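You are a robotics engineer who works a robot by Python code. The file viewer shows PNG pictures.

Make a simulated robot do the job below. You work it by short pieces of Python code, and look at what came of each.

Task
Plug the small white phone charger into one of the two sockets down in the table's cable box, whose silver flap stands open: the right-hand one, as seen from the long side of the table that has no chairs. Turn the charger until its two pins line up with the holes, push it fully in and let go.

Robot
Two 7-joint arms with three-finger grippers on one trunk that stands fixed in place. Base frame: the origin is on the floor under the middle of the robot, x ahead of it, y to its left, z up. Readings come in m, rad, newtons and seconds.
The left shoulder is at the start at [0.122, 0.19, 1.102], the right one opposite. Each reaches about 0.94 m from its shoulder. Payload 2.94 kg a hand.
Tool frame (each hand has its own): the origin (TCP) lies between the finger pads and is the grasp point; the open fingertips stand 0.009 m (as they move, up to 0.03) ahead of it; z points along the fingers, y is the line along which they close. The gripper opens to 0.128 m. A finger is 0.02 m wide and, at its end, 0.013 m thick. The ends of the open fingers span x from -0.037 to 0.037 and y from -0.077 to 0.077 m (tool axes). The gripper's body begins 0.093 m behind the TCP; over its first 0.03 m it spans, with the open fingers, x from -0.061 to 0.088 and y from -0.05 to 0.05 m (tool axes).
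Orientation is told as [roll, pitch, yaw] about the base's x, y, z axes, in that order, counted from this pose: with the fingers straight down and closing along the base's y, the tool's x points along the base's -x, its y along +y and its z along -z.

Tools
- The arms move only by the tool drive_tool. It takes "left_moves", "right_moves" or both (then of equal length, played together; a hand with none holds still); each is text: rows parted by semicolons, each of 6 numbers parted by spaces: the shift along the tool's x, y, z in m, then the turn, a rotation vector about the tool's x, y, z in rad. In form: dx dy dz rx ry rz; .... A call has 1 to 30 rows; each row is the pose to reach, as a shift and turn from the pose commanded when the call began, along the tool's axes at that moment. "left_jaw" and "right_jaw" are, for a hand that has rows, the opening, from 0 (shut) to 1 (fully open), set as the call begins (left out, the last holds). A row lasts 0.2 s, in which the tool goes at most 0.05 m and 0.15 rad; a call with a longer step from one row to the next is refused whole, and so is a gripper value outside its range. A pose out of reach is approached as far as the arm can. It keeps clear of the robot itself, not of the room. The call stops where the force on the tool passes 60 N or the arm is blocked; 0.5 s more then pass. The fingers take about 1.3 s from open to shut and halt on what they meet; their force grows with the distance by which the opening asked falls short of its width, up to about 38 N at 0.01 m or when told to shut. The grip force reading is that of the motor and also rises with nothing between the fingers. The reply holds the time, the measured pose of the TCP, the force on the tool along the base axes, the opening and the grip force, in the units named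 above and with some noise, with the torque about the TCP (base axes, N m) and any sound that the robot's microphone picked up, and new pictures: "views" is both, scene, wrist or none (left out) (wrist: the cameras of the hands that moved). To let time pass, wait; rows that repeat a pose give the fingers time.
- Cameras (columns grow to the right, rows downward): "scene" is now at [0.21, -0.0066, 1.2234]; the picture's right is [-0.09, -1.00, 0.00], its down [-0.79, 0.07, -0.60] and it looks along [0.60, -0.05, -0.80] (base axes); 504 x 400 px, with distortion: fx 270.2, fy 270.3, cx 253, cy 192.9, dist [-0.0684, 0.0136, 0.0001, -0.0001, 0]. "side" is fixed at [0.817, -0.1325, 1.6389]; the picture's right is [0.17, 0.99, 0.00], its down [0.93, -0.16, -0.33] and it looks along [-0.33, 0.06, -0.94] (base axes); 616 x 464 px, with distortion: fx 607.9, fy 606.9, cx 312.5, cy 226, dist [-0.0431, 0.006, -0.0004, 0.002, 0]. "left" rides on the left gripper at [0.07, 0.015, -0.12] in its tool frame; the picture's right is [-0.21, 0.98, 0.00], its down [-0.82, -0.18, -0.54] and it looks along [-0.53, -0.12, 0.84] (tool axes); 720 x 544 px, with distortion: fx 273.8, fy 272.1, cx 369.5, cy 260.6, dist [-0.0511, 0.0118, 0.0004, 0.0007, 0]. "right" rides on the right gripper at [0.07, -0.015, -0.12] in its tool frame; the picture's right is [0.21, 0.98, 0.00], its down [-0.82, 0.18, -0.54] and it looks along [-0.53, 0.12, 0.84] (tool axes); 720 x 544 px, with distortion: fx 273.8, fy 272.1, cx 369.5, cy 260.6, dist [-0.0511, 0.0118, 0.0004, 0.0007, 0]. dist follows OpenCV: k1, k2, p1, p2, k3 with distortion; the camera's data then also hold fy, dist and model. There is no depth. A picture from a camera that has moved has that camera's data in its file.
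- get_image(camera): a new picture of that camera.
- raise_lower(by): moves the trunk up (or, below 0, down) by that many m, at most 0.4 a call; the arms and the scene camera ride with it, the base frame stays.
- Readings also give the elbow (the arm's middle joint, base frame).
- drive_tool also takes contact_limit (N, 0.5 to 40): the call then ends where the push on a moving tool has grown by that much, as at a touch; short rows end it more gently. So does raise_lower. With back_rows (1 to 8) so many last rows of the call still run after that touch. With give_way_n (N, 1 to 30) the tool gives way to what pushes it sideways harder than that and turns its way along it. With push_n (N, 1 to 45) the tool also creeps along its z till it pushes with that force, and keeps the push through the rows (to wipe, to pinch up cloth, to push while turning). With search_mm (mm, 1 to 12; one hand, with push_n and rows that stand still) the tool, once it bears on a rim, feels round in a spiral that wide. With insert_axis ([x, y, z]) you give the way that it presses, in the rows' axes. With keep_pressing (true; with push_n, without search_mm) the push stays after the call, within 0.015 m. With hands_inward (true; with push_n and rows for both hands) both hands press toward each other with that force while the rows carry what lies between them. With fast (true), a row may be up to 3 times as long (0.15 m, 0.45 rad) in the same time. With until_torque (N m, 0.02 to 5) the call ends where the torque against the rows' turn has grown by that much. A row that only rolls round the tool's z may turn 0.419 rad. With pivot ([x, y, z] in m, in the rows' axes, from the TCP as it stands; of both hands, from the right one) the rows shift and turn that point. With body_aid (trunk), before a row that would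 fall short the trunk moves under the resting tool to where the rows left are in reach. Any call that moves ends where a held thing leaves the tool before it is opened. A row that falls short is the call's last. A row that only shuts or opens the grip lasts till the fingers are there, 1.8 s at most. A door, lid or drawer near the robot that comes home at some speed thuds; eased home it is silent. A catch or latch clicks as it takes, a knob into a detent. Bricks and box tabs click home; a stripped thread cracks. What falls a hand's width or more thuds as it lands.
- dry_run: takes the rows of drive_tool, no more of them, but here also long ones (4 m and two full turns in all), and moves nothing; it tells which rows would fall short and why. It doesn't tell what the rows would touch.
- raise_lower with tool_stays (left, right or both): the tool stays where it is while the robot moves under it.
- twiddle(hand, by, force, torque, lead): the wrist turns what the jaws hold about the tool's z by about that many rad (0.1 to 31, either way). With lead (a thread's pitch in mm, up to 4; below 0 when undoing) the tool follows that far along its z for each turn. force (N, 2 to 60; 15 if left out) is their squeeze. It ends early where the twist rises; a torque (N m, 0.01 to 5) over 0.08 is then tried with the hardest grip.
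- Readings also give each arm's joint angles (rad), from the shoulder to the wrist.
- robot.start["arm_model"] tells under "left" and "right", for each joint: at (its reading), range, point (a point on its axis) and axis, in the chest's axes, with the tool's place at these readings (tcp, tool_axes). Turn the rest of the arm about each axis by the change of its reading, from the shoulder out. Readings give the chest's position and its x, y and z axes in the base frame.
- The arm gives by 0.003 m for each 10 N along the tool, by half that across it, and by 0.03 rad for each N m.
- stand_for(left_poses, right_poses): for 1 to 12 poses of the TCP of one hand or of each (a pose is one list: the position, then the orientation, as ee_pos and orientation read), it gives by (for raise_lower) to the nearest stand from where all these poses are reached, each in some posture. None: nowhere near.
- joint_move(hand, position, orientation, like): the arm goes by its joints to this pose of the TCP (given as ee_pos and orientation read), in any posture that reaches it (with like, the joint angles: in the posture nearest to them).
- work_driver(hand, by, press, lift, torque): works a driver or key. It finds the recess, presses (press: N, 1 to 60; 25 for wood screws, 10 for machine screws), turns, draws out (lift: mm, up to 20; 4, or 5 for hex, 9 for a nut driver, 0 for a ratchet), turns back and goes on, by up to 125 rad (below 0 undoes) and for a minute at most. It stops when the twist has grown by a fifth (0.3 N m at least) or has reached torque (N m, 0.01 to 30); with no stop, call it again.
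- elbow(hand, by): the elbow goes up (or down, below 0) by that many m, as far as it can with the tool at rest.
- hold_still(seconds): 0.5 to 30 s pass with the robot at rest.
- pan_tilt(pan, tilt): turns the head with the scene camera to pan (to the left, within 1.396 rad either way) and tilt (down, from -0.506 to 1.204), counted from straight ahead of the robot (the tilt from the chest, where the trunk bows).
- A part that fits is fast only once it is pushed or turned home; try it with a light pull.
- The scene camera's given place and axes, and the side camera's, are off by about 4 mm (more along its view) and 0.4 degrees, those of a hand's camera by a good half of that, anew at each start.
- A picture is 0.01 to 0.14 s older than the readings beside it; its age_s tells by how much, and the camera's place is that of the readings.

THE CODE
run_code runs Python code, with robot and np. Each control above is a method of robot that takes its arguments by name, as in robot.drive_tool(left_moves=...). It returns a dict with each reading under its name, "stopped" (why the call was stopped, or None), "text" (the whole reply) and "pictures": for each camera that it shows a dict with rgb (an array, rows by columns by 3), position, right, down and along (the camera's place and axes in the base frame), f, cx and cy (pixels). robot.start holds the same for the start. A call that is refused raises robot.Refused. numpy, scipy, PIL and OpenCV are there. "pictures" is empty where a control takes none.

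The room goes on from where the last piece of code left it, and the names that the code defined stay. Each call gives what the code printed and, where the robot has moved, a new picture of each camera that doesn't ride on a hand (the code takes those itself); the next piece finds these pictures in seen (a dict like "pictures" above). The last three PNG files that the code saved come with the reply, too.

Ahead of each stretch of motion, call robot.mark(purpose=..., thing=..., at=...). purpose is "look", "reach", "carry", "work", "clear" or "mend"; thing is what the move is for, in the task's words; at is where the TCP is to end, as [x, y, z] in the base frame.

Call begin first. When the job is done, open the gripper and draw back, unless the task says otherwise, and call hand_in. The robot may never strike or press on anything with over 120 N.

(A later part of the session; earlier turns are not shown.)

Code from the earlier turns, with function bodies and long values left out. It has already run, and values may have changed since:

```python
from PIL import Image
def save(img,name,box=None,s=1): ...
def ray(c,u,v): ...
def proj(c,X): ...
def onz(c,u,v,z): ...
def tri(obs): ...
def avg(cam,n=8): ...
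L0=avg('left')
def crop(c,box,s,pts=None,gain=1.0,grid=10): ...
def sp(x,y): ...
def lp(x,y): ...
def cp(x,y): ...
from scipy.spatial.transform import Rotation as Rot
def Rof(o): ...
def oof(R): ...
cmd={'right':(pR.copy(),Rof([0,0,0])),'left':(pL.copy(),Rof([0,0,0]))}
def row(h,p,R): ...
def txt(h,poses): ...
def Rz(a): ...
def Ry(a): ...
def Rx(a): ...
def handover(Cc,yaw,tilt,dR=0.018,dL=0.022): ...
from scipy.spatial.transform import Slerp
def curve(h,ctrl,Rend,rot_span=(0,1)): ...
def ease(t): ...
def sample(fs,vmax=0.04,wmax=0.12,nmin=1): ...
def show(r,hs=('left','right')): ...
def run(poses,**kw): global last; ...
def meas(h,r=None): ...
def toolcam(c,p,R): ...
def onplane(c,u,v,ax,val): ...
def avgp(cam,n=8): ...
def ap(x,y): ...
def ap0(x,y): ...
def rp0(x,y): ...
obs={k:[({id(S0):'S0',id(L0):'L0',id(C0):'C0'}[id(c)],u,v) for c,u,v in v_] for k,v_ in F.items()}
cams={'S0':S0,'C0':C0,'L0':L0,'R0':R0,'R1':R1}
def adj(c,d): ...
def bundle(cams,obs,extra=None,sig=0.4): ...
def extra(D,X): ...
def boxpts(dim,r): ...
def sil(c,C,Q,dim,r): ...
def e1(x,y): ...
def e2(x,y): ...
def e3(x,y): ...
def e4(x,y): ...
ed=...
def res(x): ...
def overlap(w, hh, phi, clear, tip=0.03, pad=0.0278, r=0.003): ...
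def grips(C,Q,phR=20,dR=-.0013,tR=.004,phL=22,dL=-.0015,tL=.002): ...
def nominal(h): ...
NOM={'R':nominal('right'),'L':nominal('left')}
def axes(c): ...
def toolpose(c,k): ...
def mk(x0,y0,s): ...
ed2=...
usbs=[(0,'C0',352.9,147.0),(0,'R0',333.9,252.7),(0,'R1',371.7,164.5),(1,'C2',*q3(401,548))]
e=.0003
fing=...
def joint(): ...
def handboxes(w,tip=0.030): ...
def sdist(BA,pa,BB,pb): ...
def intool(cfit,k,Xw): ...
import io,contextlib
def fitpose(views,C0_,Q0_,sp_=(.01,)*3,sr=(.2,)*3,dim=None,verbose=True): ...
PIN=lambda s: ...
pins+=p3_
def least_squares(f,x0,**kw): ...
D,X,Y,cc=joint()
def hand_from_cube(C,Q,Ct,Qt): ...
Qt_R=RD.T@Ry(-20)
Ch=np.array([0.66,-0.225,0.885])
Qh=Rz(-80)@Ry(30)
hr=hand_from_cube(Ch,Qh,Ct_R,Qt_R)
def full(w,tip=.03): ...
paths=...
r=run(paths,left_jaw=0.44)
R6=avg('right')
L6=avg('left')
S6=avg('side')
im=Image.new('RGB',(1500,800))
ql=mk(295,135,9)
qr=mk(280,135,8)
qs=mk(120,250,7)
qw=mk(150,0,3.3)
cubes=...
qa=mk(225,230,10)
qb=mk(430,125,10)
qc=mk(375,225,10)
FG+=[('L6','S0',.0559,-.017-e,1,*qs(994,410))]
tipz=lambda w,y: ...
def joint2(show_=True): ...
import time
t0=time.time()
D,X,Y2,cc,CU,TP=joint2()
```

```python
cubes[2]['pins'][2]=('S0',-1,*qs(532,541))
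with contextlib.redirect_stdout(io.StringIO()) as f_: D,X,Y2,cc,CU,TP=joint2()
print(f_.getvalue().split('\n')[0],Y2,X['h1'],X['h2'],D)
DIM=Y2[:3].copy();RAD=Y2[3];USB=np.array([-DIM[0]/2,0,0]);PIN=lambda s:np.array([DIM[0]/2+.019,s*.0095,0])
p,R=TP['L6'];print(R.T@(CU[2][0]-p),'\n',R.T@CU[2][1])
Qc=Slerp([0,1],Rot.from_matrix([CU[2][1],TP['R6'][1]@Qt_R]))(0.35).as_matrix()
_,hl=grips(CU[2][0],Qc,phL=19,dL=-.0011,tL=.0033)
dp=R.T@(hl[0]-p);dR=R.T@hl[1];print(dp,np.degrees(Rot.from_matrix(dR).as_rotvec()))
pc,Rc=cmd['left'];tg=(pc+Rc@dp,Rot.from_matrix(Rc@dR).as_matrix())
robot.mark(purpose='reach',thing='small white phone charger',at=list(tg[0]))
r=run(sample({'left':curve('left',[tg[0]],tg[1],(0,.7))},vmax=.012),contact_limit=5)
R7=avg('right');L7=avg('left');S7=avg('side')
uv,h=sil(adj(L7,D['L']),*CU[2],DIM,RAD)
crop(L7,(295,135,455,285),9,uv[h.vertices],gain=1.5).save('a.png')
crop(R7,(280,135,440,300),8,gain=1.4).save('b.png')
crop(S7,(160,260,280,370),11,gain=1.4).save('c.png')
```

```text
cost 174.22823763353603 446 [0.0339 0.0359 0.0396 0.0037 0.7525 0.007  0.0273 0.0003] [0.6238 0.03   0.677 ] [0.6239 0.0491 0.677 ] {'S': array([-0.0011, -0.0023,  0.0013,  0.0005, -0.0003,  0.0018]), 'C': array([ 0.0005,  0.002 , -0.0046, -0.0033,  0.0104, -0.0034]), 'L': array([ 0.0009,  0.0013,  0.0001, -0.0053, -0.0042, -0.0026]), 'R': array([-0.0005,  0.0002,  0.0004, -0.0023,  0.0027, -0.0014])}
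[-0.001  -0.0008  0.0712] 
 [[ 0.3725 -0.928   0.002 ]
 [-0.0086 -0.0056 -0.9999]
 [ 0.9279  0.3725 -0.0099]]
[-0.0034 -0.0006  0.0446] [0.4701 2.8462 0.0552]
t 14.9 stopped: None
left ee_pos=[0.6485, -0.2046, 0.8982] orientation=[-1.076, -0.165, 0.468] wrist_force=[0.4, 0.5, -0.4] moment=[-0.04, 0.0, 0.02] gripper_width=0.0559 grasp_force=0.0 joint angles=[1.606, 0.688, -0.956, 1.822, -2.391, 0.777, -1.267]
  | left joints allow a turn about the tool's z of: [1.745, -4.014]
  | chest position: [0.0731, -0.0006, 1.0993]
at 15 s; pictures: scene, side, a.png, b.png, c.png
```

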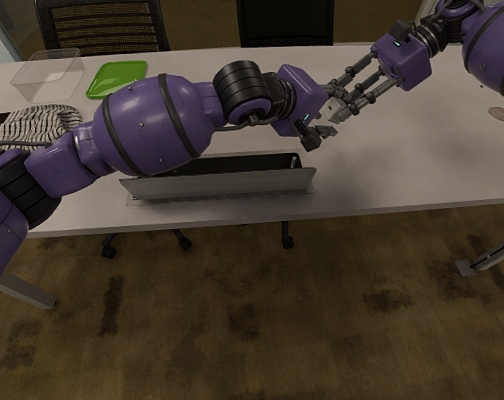

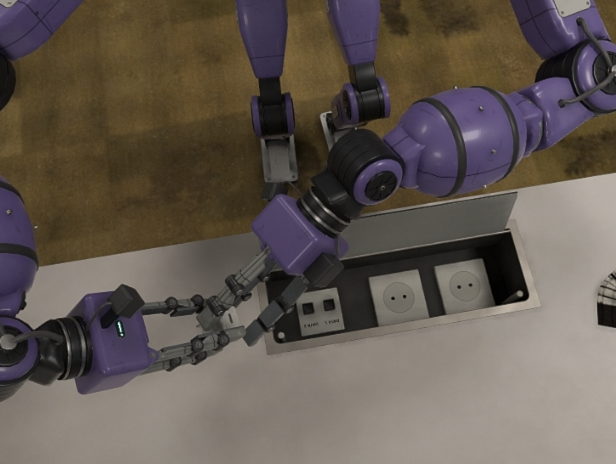

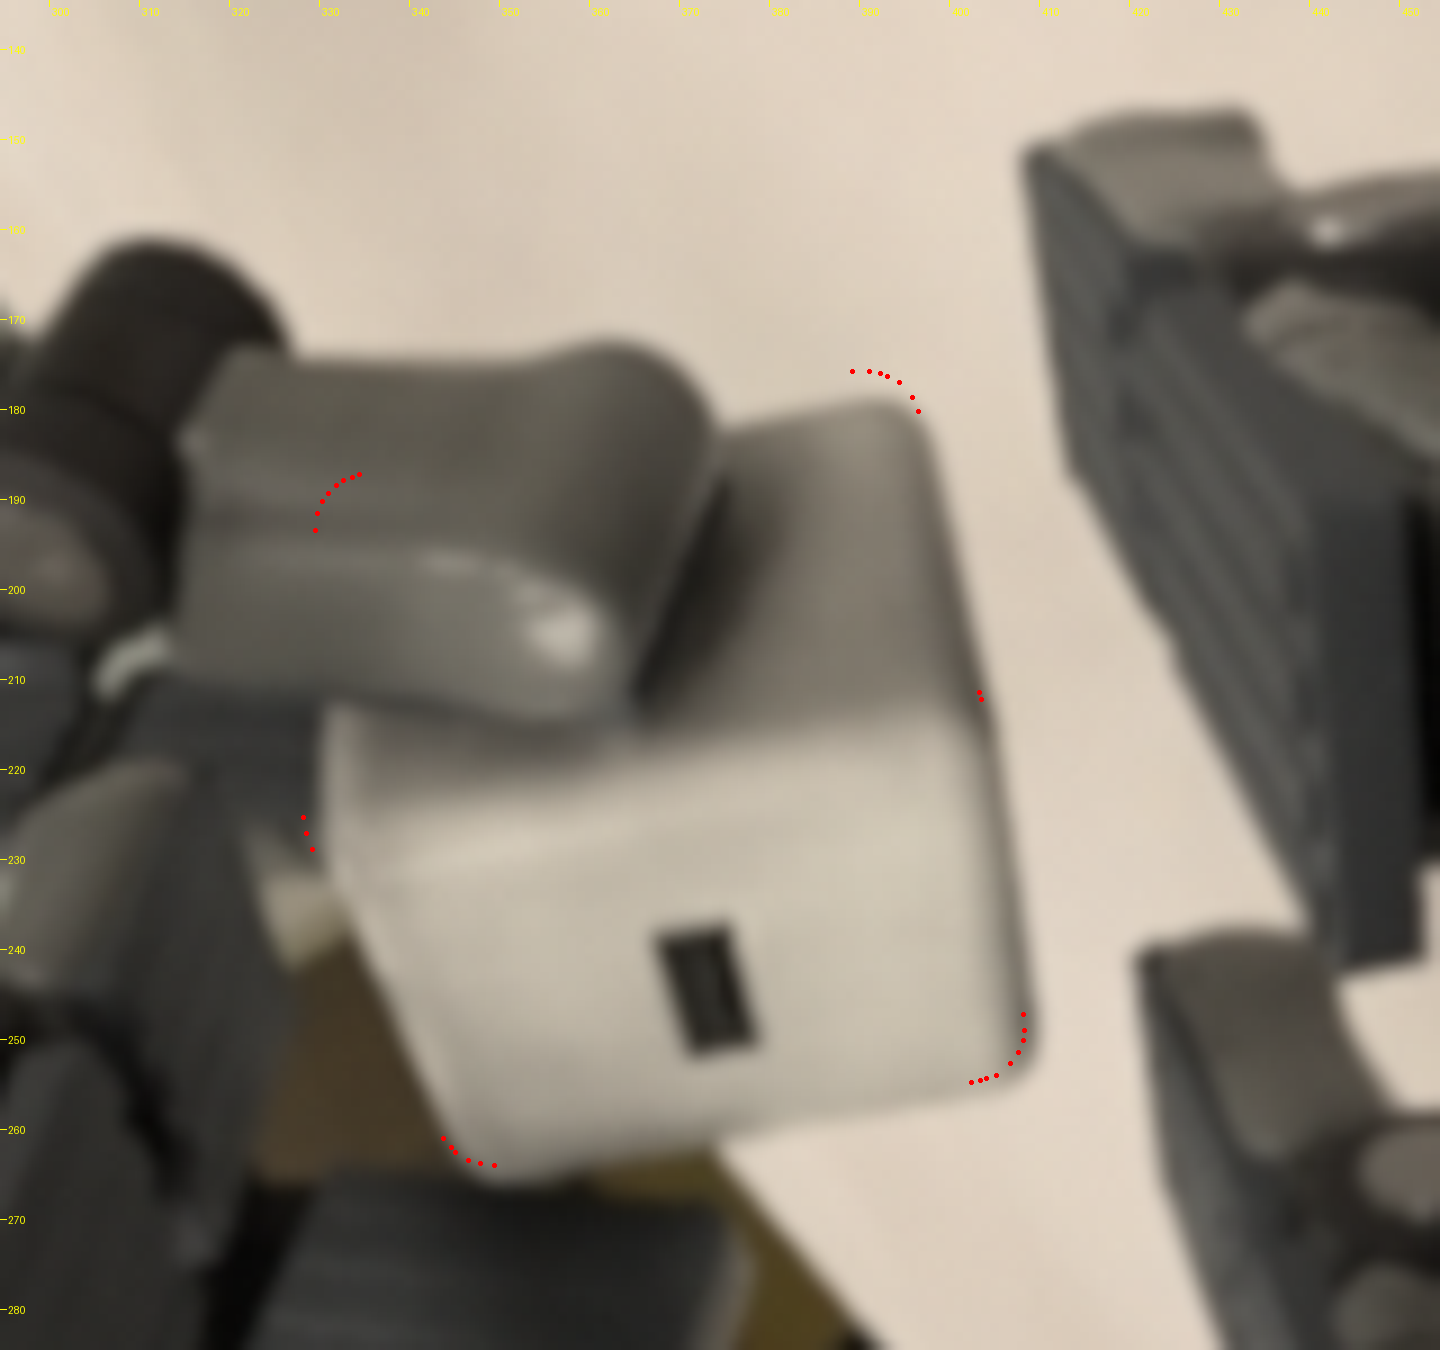

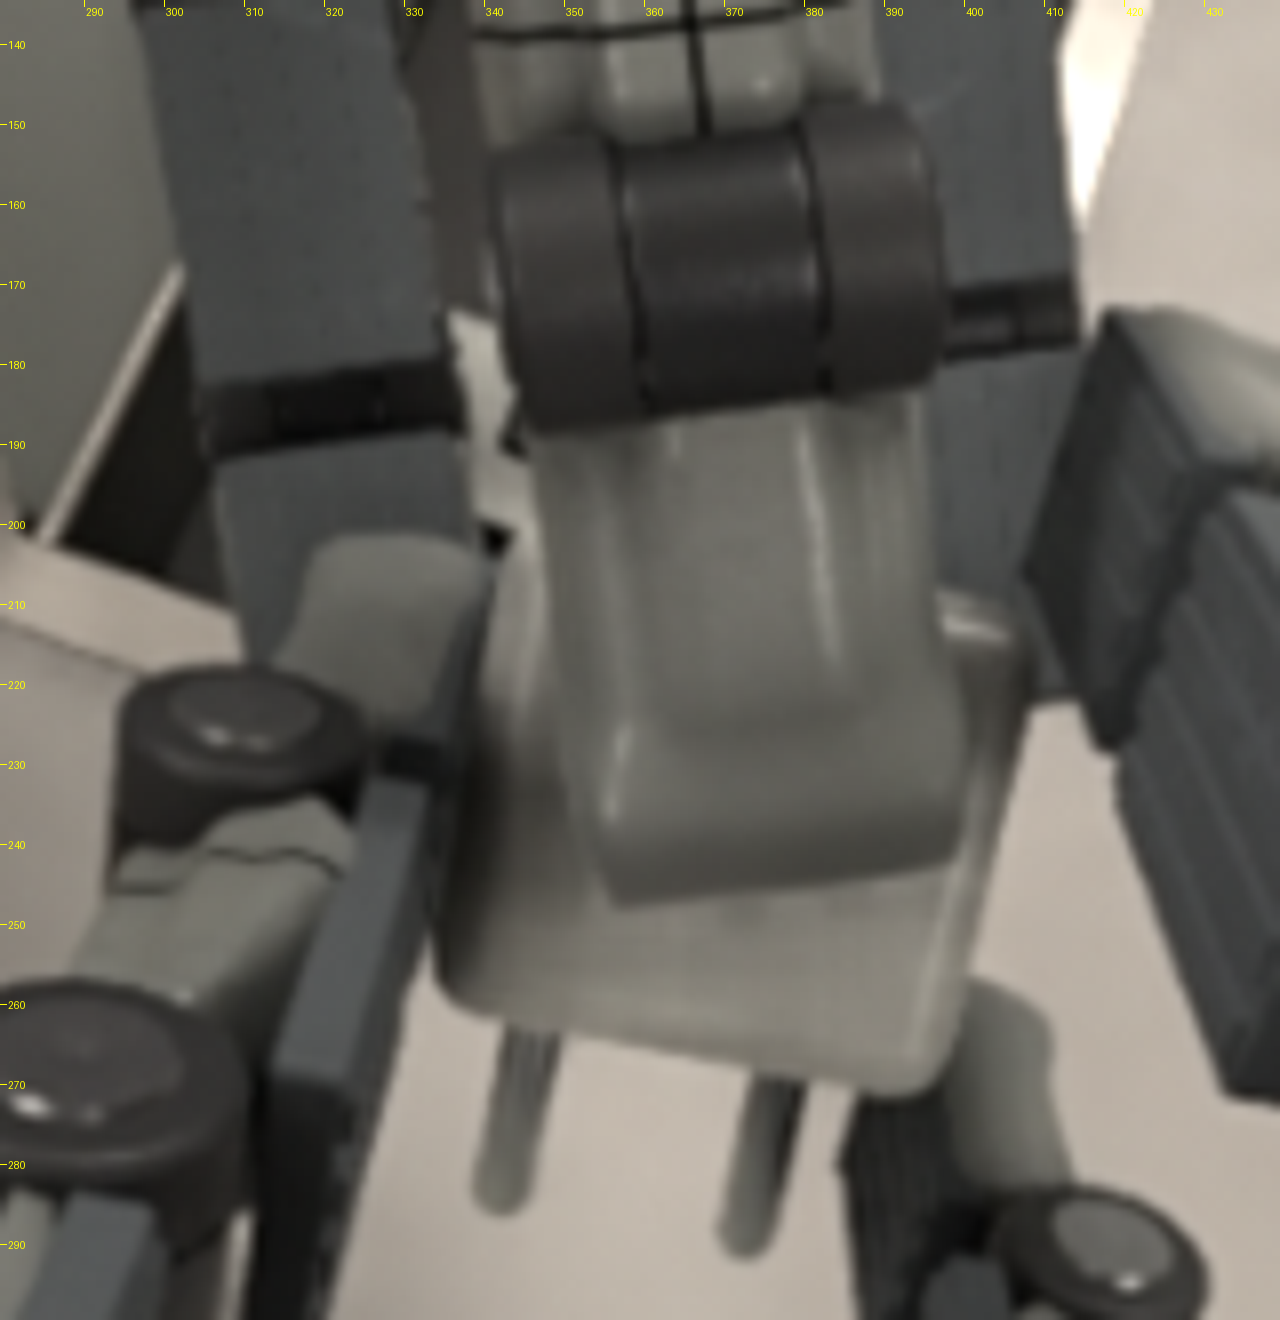

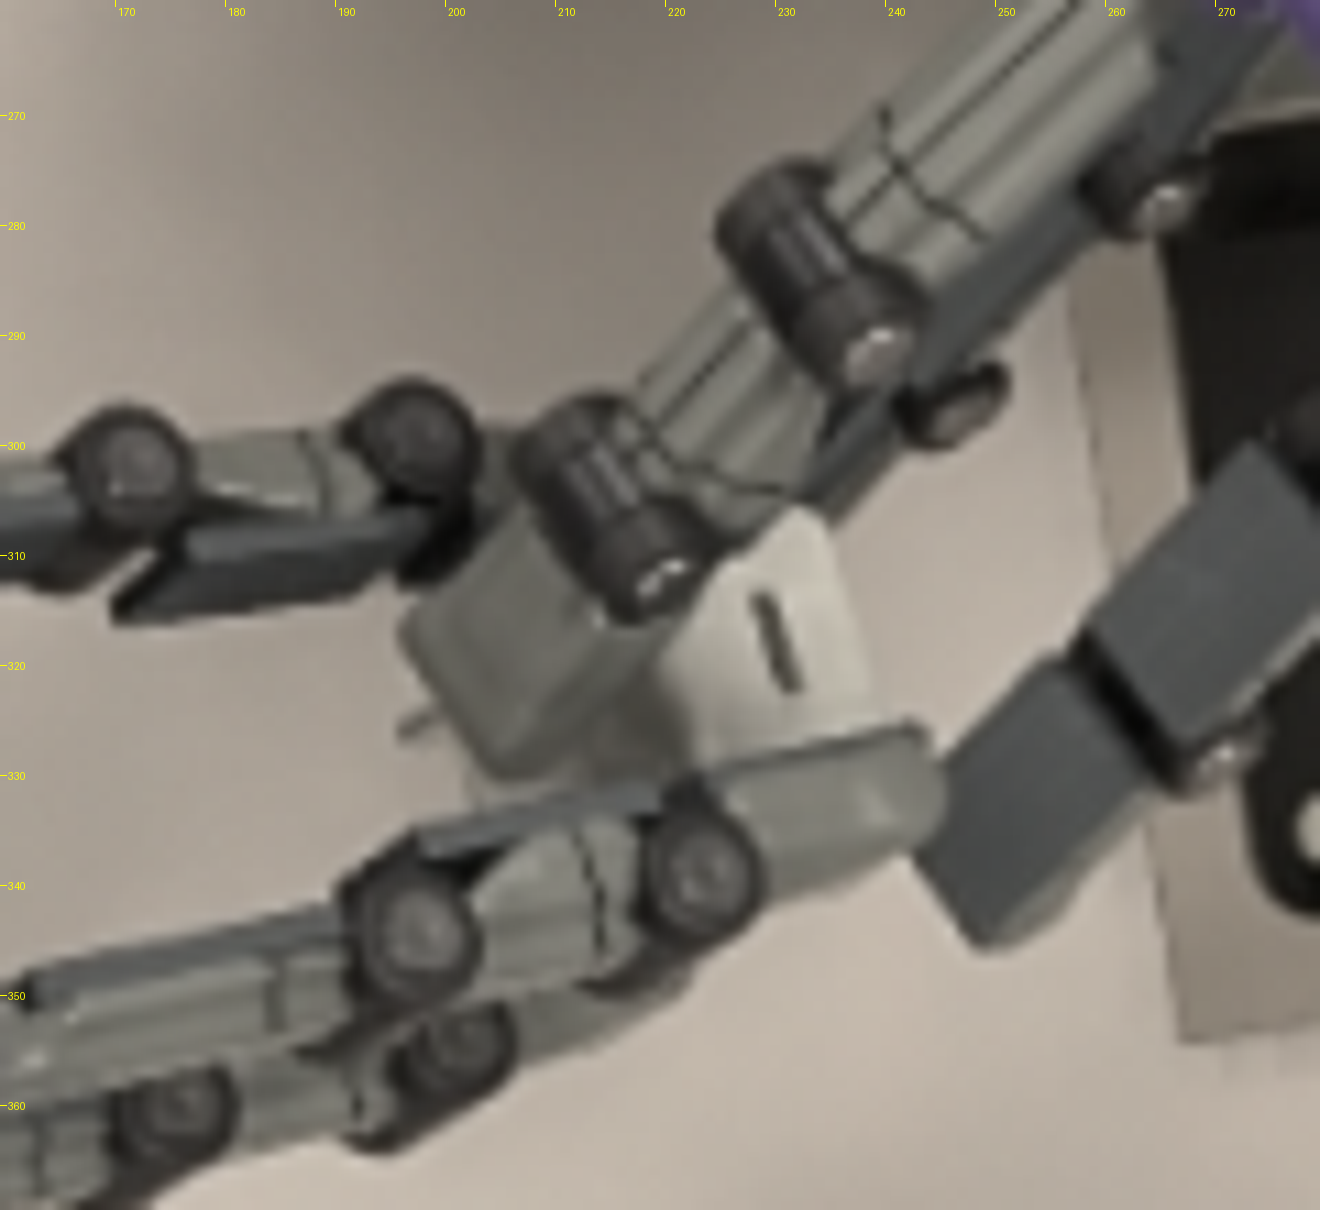

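```python
TL=adj(NOM['L'],D['L'])
e7=[ql(*p) for p in [(750,422),(860,398),(925,425),(960,590),(998,750),(1025,930),(1036,1050),(1010,1090),(880,1117),(740,1143),(540,1185),(462,1170),(410,1050),(360,940),(323,770)]]
QtL0=(np.array([[0,-1,0],[0,0,-1],[1,0,0.]]).T@Ry(-19)).T
Ct,Qt=fitpose([(TL,e7,[(USB,ql(707,989))])],np.array([.001,0,.0267]),QtL0,(.003,)*3,(.01,)*3)
print(Ct,Qt)
pl,Rl=toolpose(L7,'L');pr_,Rr=toolpose(R7,'R')
p6,R6_=TP['R6'];CtR=R6_.T@(CU[2][0]-p6)
print(Rl.T@(pr_+Rr@CtR-pl), pl,cmd['left'][0],pr_,p6)
L7b=avg('left');print(np.abs(L7b['rgb']-L7['rgb'])[170:270,320:420].mean(),L7b['position']-L7['position'])
uv,h=sil(TL,Ct,Qt,DIM,RAD)
crop(L7b,(295,135,455,285),9,uv[h.vertices],gain=1.5).save('a.png')
```

```text
dx [-0.0003  0.001  -0.0001] drot [ 0.1719 -0.3443  0.2262] sd [0.0003 0.0001 0.0005 0.0073 0.0078 0.0093] [-0.4 -0.4  0.5 -0.6  0.4  0.7 -0.3 -0.4 -0.5 -0.4  0.8  1.2  0.1  0.1
 -0.  -0.4  0.8]
[0.0007 0.001  0.0266] [[ 0.3218 -0.9468  0.0009]
 [-0.006  -0.003  -1.    ]
 [ 0.9468  0.3218 -0.0067]]
[0.0034 0.0009 0.0267] [ 0.6502 -0.2043  0.8989] [ 0.6498 -0.2023  0.8996] [ 0.6624 -0.2423  0.902 ] [ 0.663  -0.2419  0.9026]
0.42499166666666666 [0. 0. 0.]
at 15 s; pictures: a.png
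```

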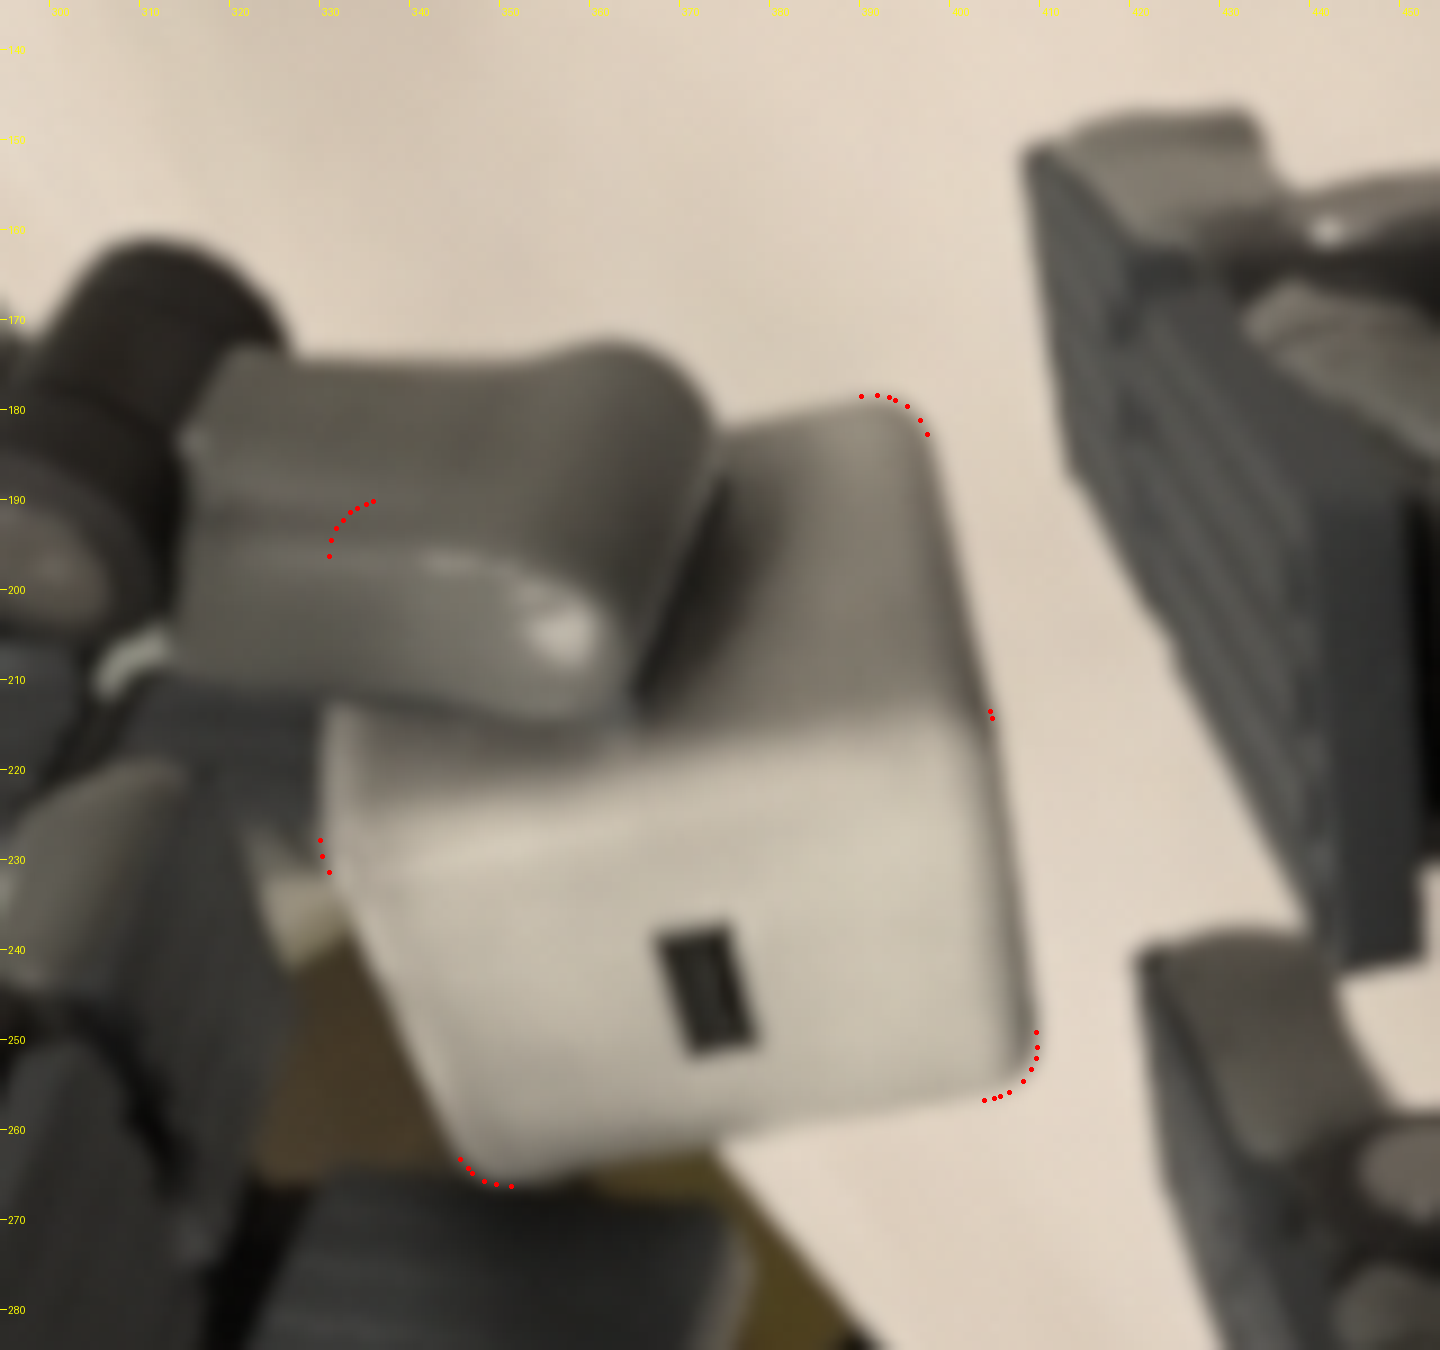

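```python
r=run({'left':[cmd['left']]},left_jaw=0.046/0.128)
L8=avg('left');R8=avg('right')
pl,Rl=toolpose(L8,'L');pr_,Rr=toolpose(R8,'R')
print(Rl.T@(pr_+Rr@CtR-pl), pl,cmd['left'][0],pr_,p6)
crop(L8,(295,135,455,285),9,uv[h.vertices],gain=1.5).save('a.png')
```

```text
t 15.7 stopped: None
left ee_pos=[0.6484, -0.2046, 0.8983] orientation=[-1.076, -0.165, 0.468] wrist_force=[0.4, -0.8, 0.4] moment=[0.0, -0.03, 0.0] gripper_width=0.0459 grasp_force=0.0 joint angles=[1.606, 0.688, -0.956, 1.822, -2.391, 0.777, -1.267]
  | left joints allow a turn about the tool's z of: [1.745, -4.014]
  | chest position: [0.0731, -0.0005, 1.0993]
[0.0033 0.0011 0.0267] [ 0.6501 -0.2043  0.899 ] [ 0.6498 -0.2023  0.8996] [ 0.6624 -0.2422  0.902 ] [ 0.663  -0.2419  0.9026]
at 16 s; pictures: scene, side, a.png
```

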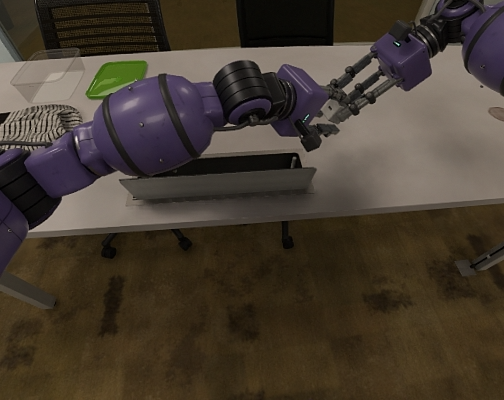

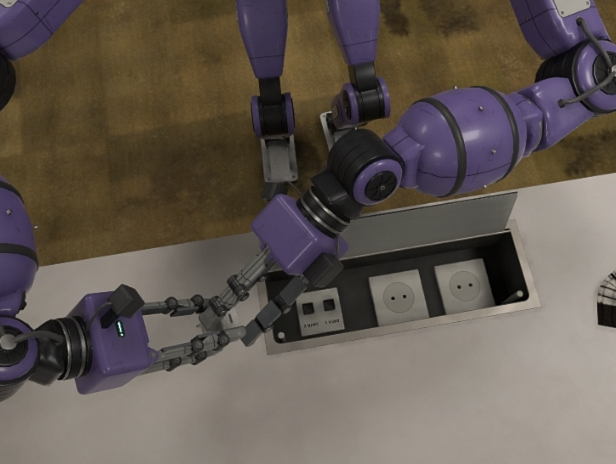

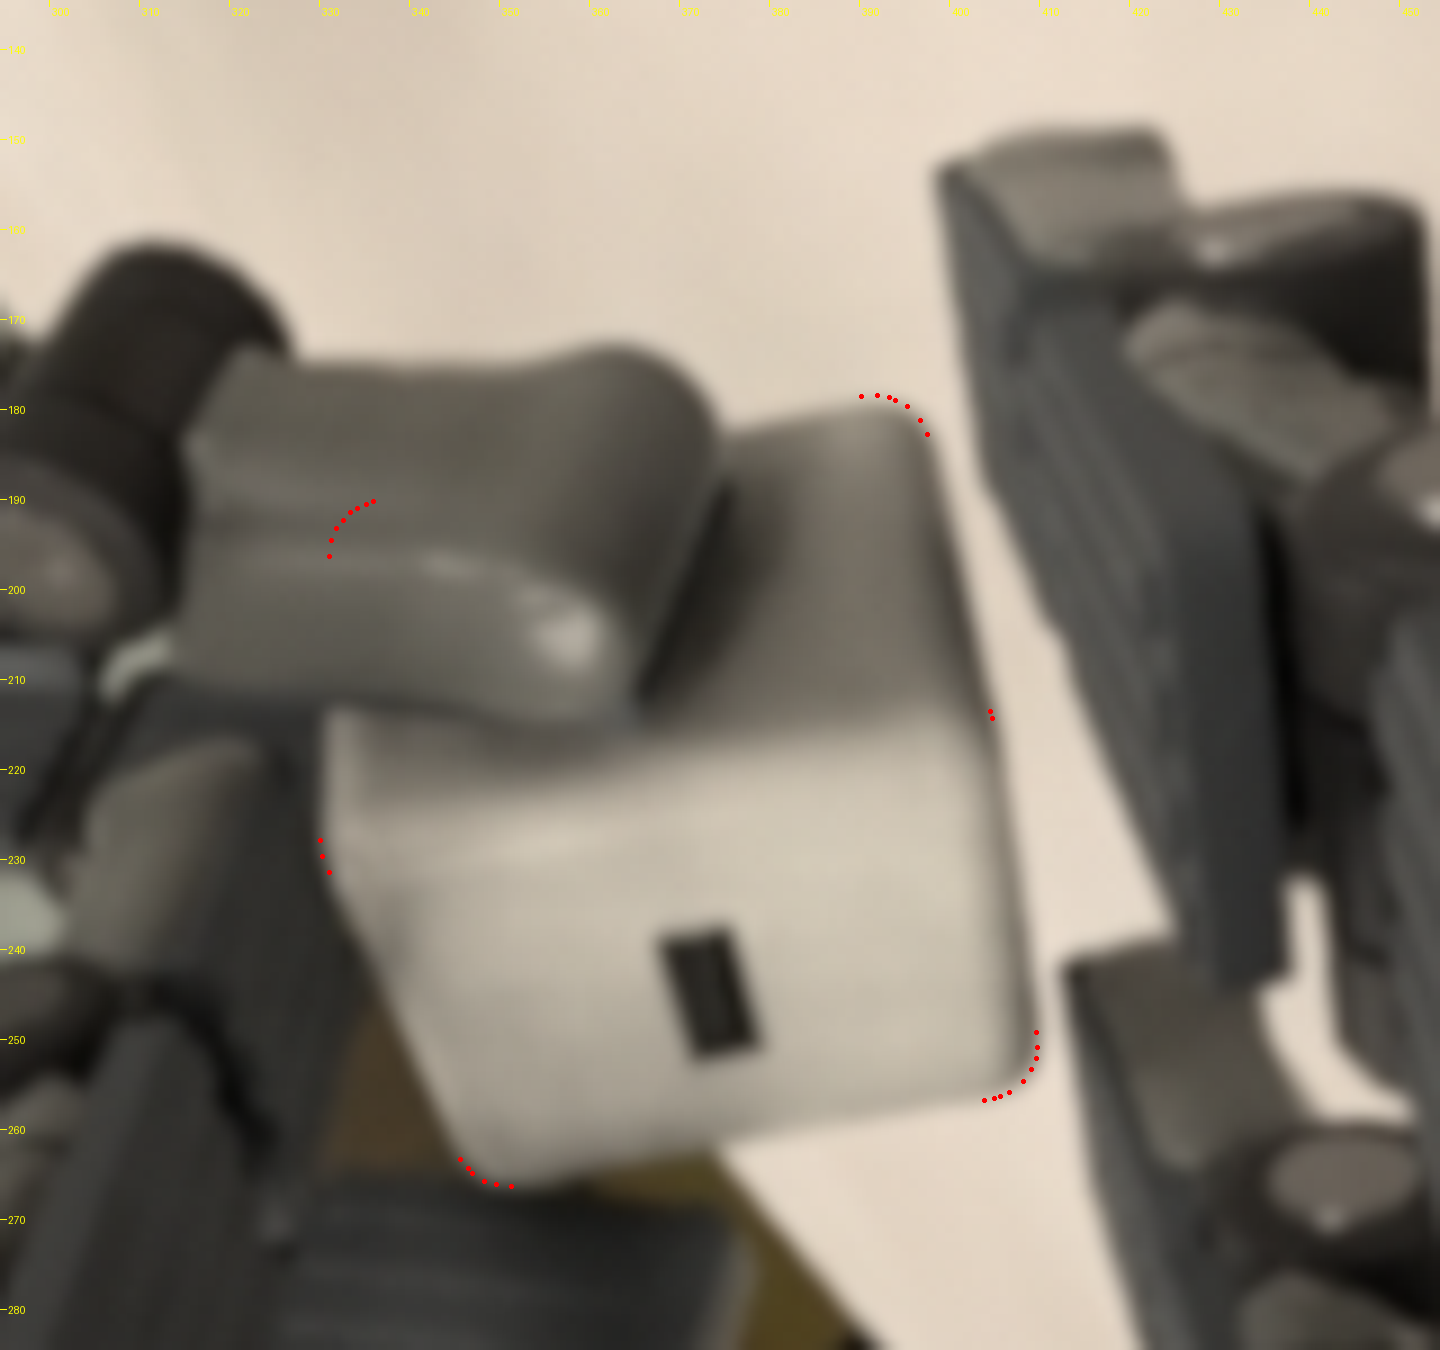

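```python
pc,Rc=cmd['left']
r=run({'left':[(pc+Rc@np.array([-.0005,.001,0]),Rc)]*3},left_jaw=0.0295/0.128);show(r,['right'])
L9=avg('left');R9=avg('right')
crop(L9,(295,135,455,285),9,uv[h.vertices],gain=1.5).save('a.png')
crop(R9,(280,135,440,300),8,gain=1.4).save('b.png')
```

```text
t 16.4 stopped: None
left ee_pos=[0.6489, -0.2023, 0.8978] orientation=[-1.076, -0.165, 0.468] wrist_force=[-0.3, 1.1, 0.0] moment=[-0.14, -0.1, -0.15] gripper_width=0.0401 grasp_force=37.6 joint angles=[1.604, 0.691, -0.956, 1.824, -2.391, 0.773, -1.269]
  | left joints allow a turn about the tool's z of: [1.745, -4.014]
  | chest position: [0.0731, -0.0005, 1.0993]
t 16.4 stopped: None
right ee_pos=[0.6642, -0.2412, 0.9034] orientation=[0.003, 0.873, -1.395] wrist_force=[0.8, -1.1, -0.6] moment=[0.14, 0.12, 0.15] gripper_width=0.0358 grasp_force=17.4 joint angles=[1.573, 1.288, -0.859, 1.154, -0.82, 1.539, -1.536]
  | left joints allow a turn about the tool's z of: [1.745, -4.014]
  | chest position: [0.0731, -0.0005, 1.0993]
at 16 s; pictures: scene, side, a.png, b.png
```

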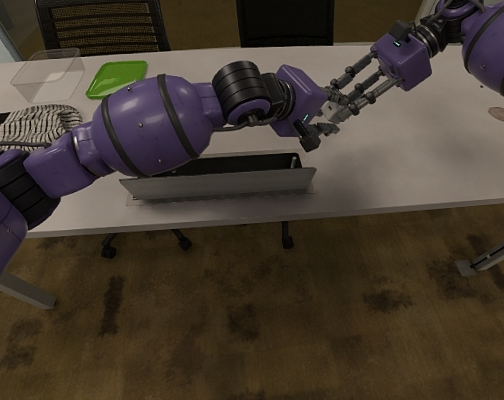

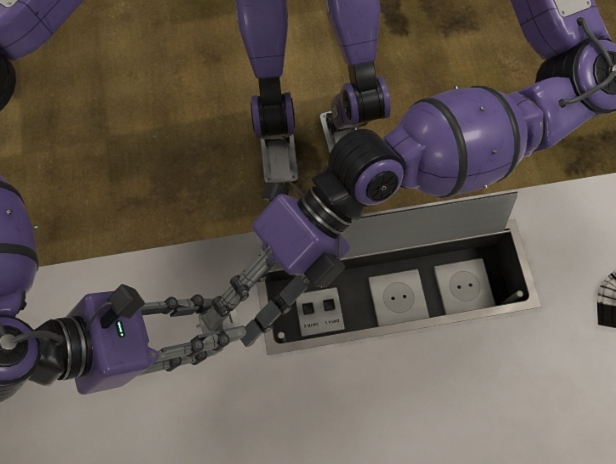

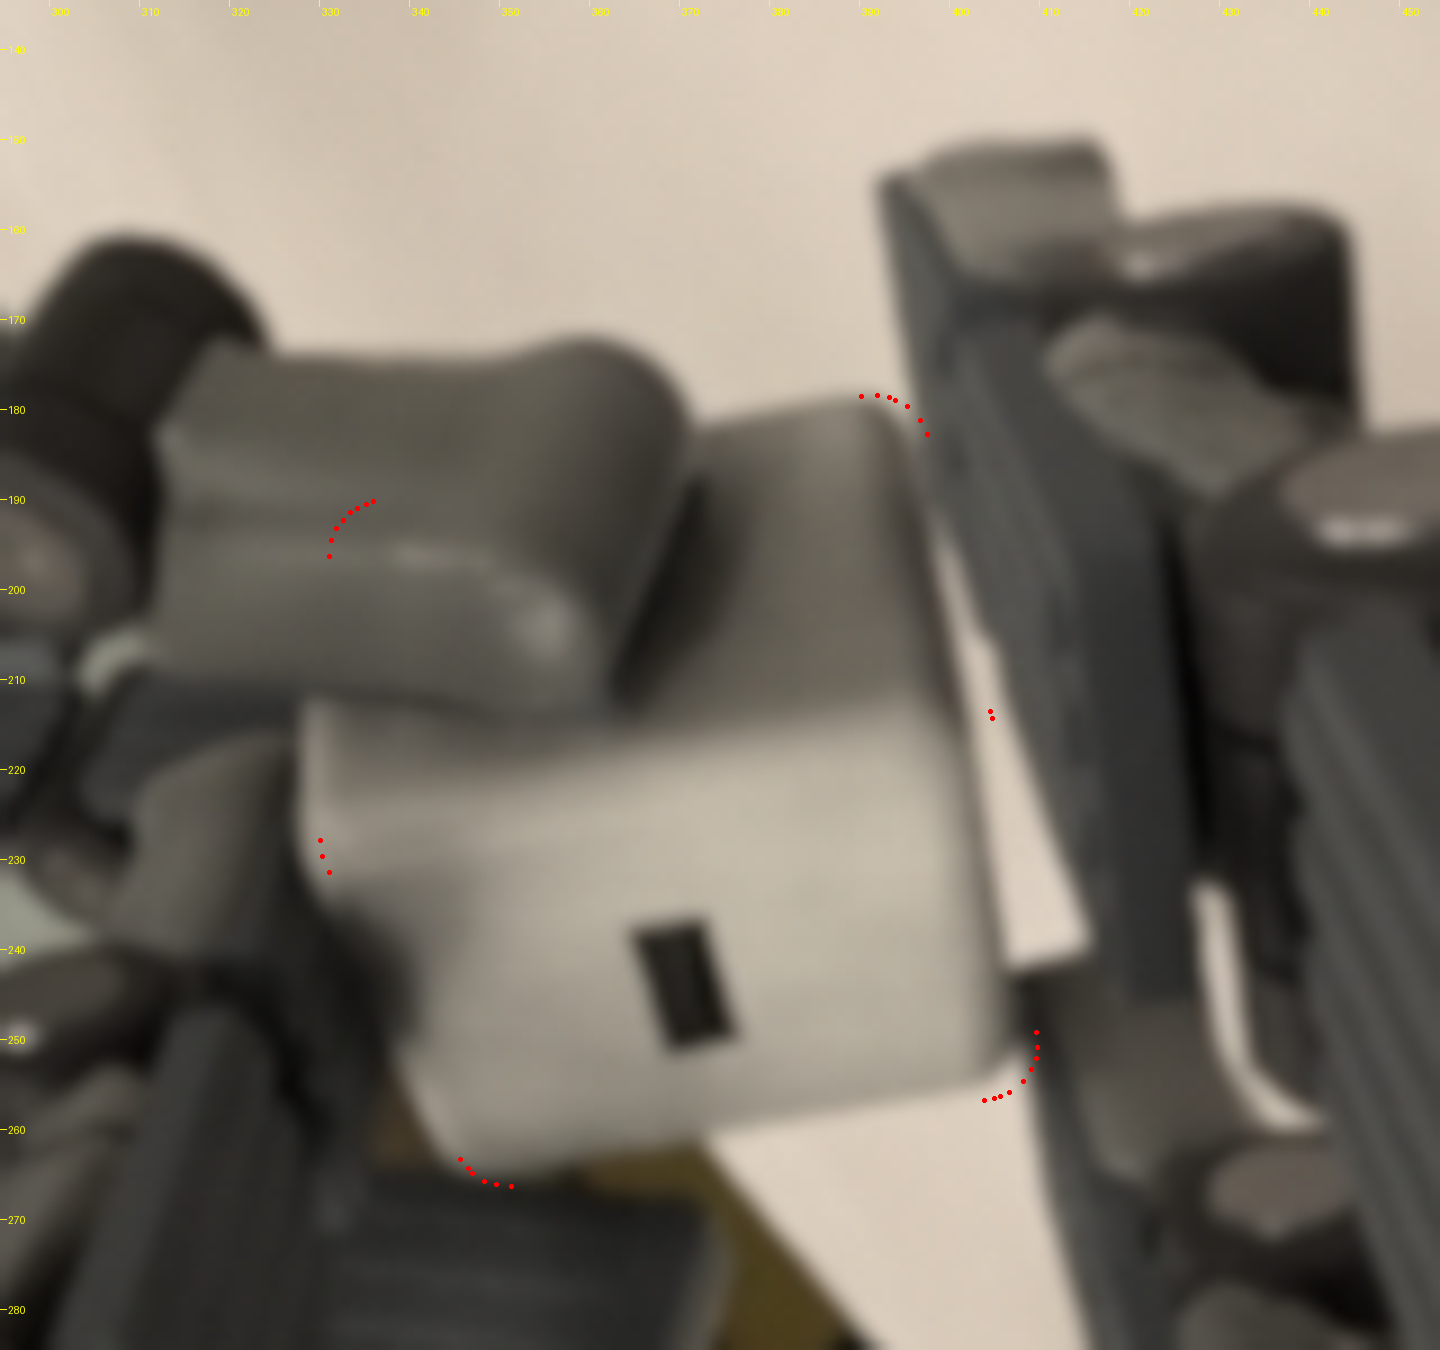

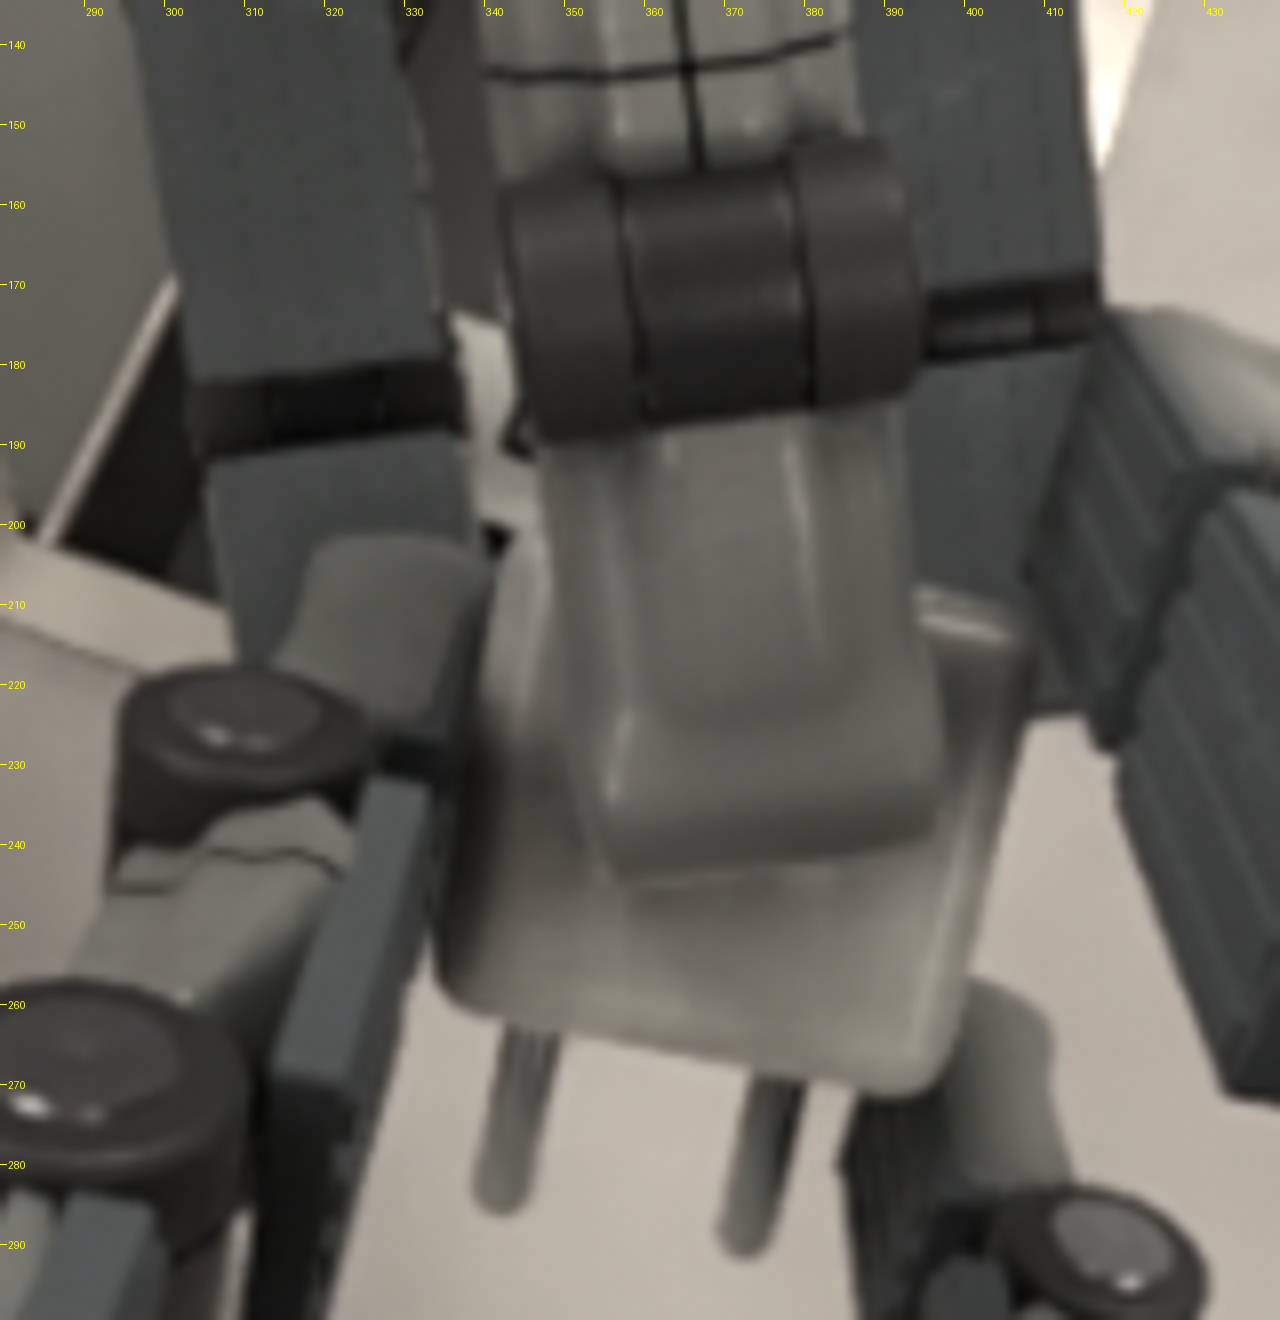

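```python
pc,Rc=cmd['right'];back=pc-Rc[:,2]*0.09
robot.mark(purpose='clear',thing='small white phone charger',at=list(back))
ps=sample({'right':curve('right',[back],Rc)},vmax=.022)
r=run({'right':[(pc,Rc)]*3+ps['right']},right_jaw=0.45);show(r,['left'])
L10=avg('left');R10=avg('right');S10=avg('side');C10=avg('scene')
crop(L10,(295,135,455,285),9,gain=1.5).save('a.png')
u,v=proj(R10,CU[2][0])[0];print(u,v)
crop(R10,(335,150,425,240),14,gain=1.4).save('b.png')
crop(S10,(175,285,255,355),15,gain=1.4).save('c.png')
```

```text
t 19.8 stopped: None
right ee_pos=[0.6752, -0.3097, 0.9612] orientation=[0.001, 0.873, -1.395] wrist_force=[0.1, 0.2, 0.1] moment=[-0.03, -0.01, -0.01] gripper_width=0.0573 grasp_force=0.1 joint angles=[1.616, 1.234, -0.616, 0.897, -0.988, 1.841, -1.555]
  | right joints allow a turn about the tool's z of: [4.712, -1.396]
  | chest position: [0.0732, -0.0005, 1.0993]
t 19.8 stopped: None
left ee_pos=[0.6489, -0.2022, 0.8975] orientation=[-1.076, -0.165, 0.468] wrist_force=[-0.6, -0.2, -0.5] moment=[0.0, -0.02, -0.05] gripper_width=0.0401 grasp_force=37.0 joint angles=[1.604, 0.691, -0.956, 1.824, -2.391, 0.773, -1.269]
  | right joints allow a turn about the tool's z of: [4.712, -1.396]
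  | chest position: [0.0732, -0.0005, 1.0993]
369.45364709042593 188.0125720032853
at 20 s; pictures: scene, side, a.png, b.png, c.png
```

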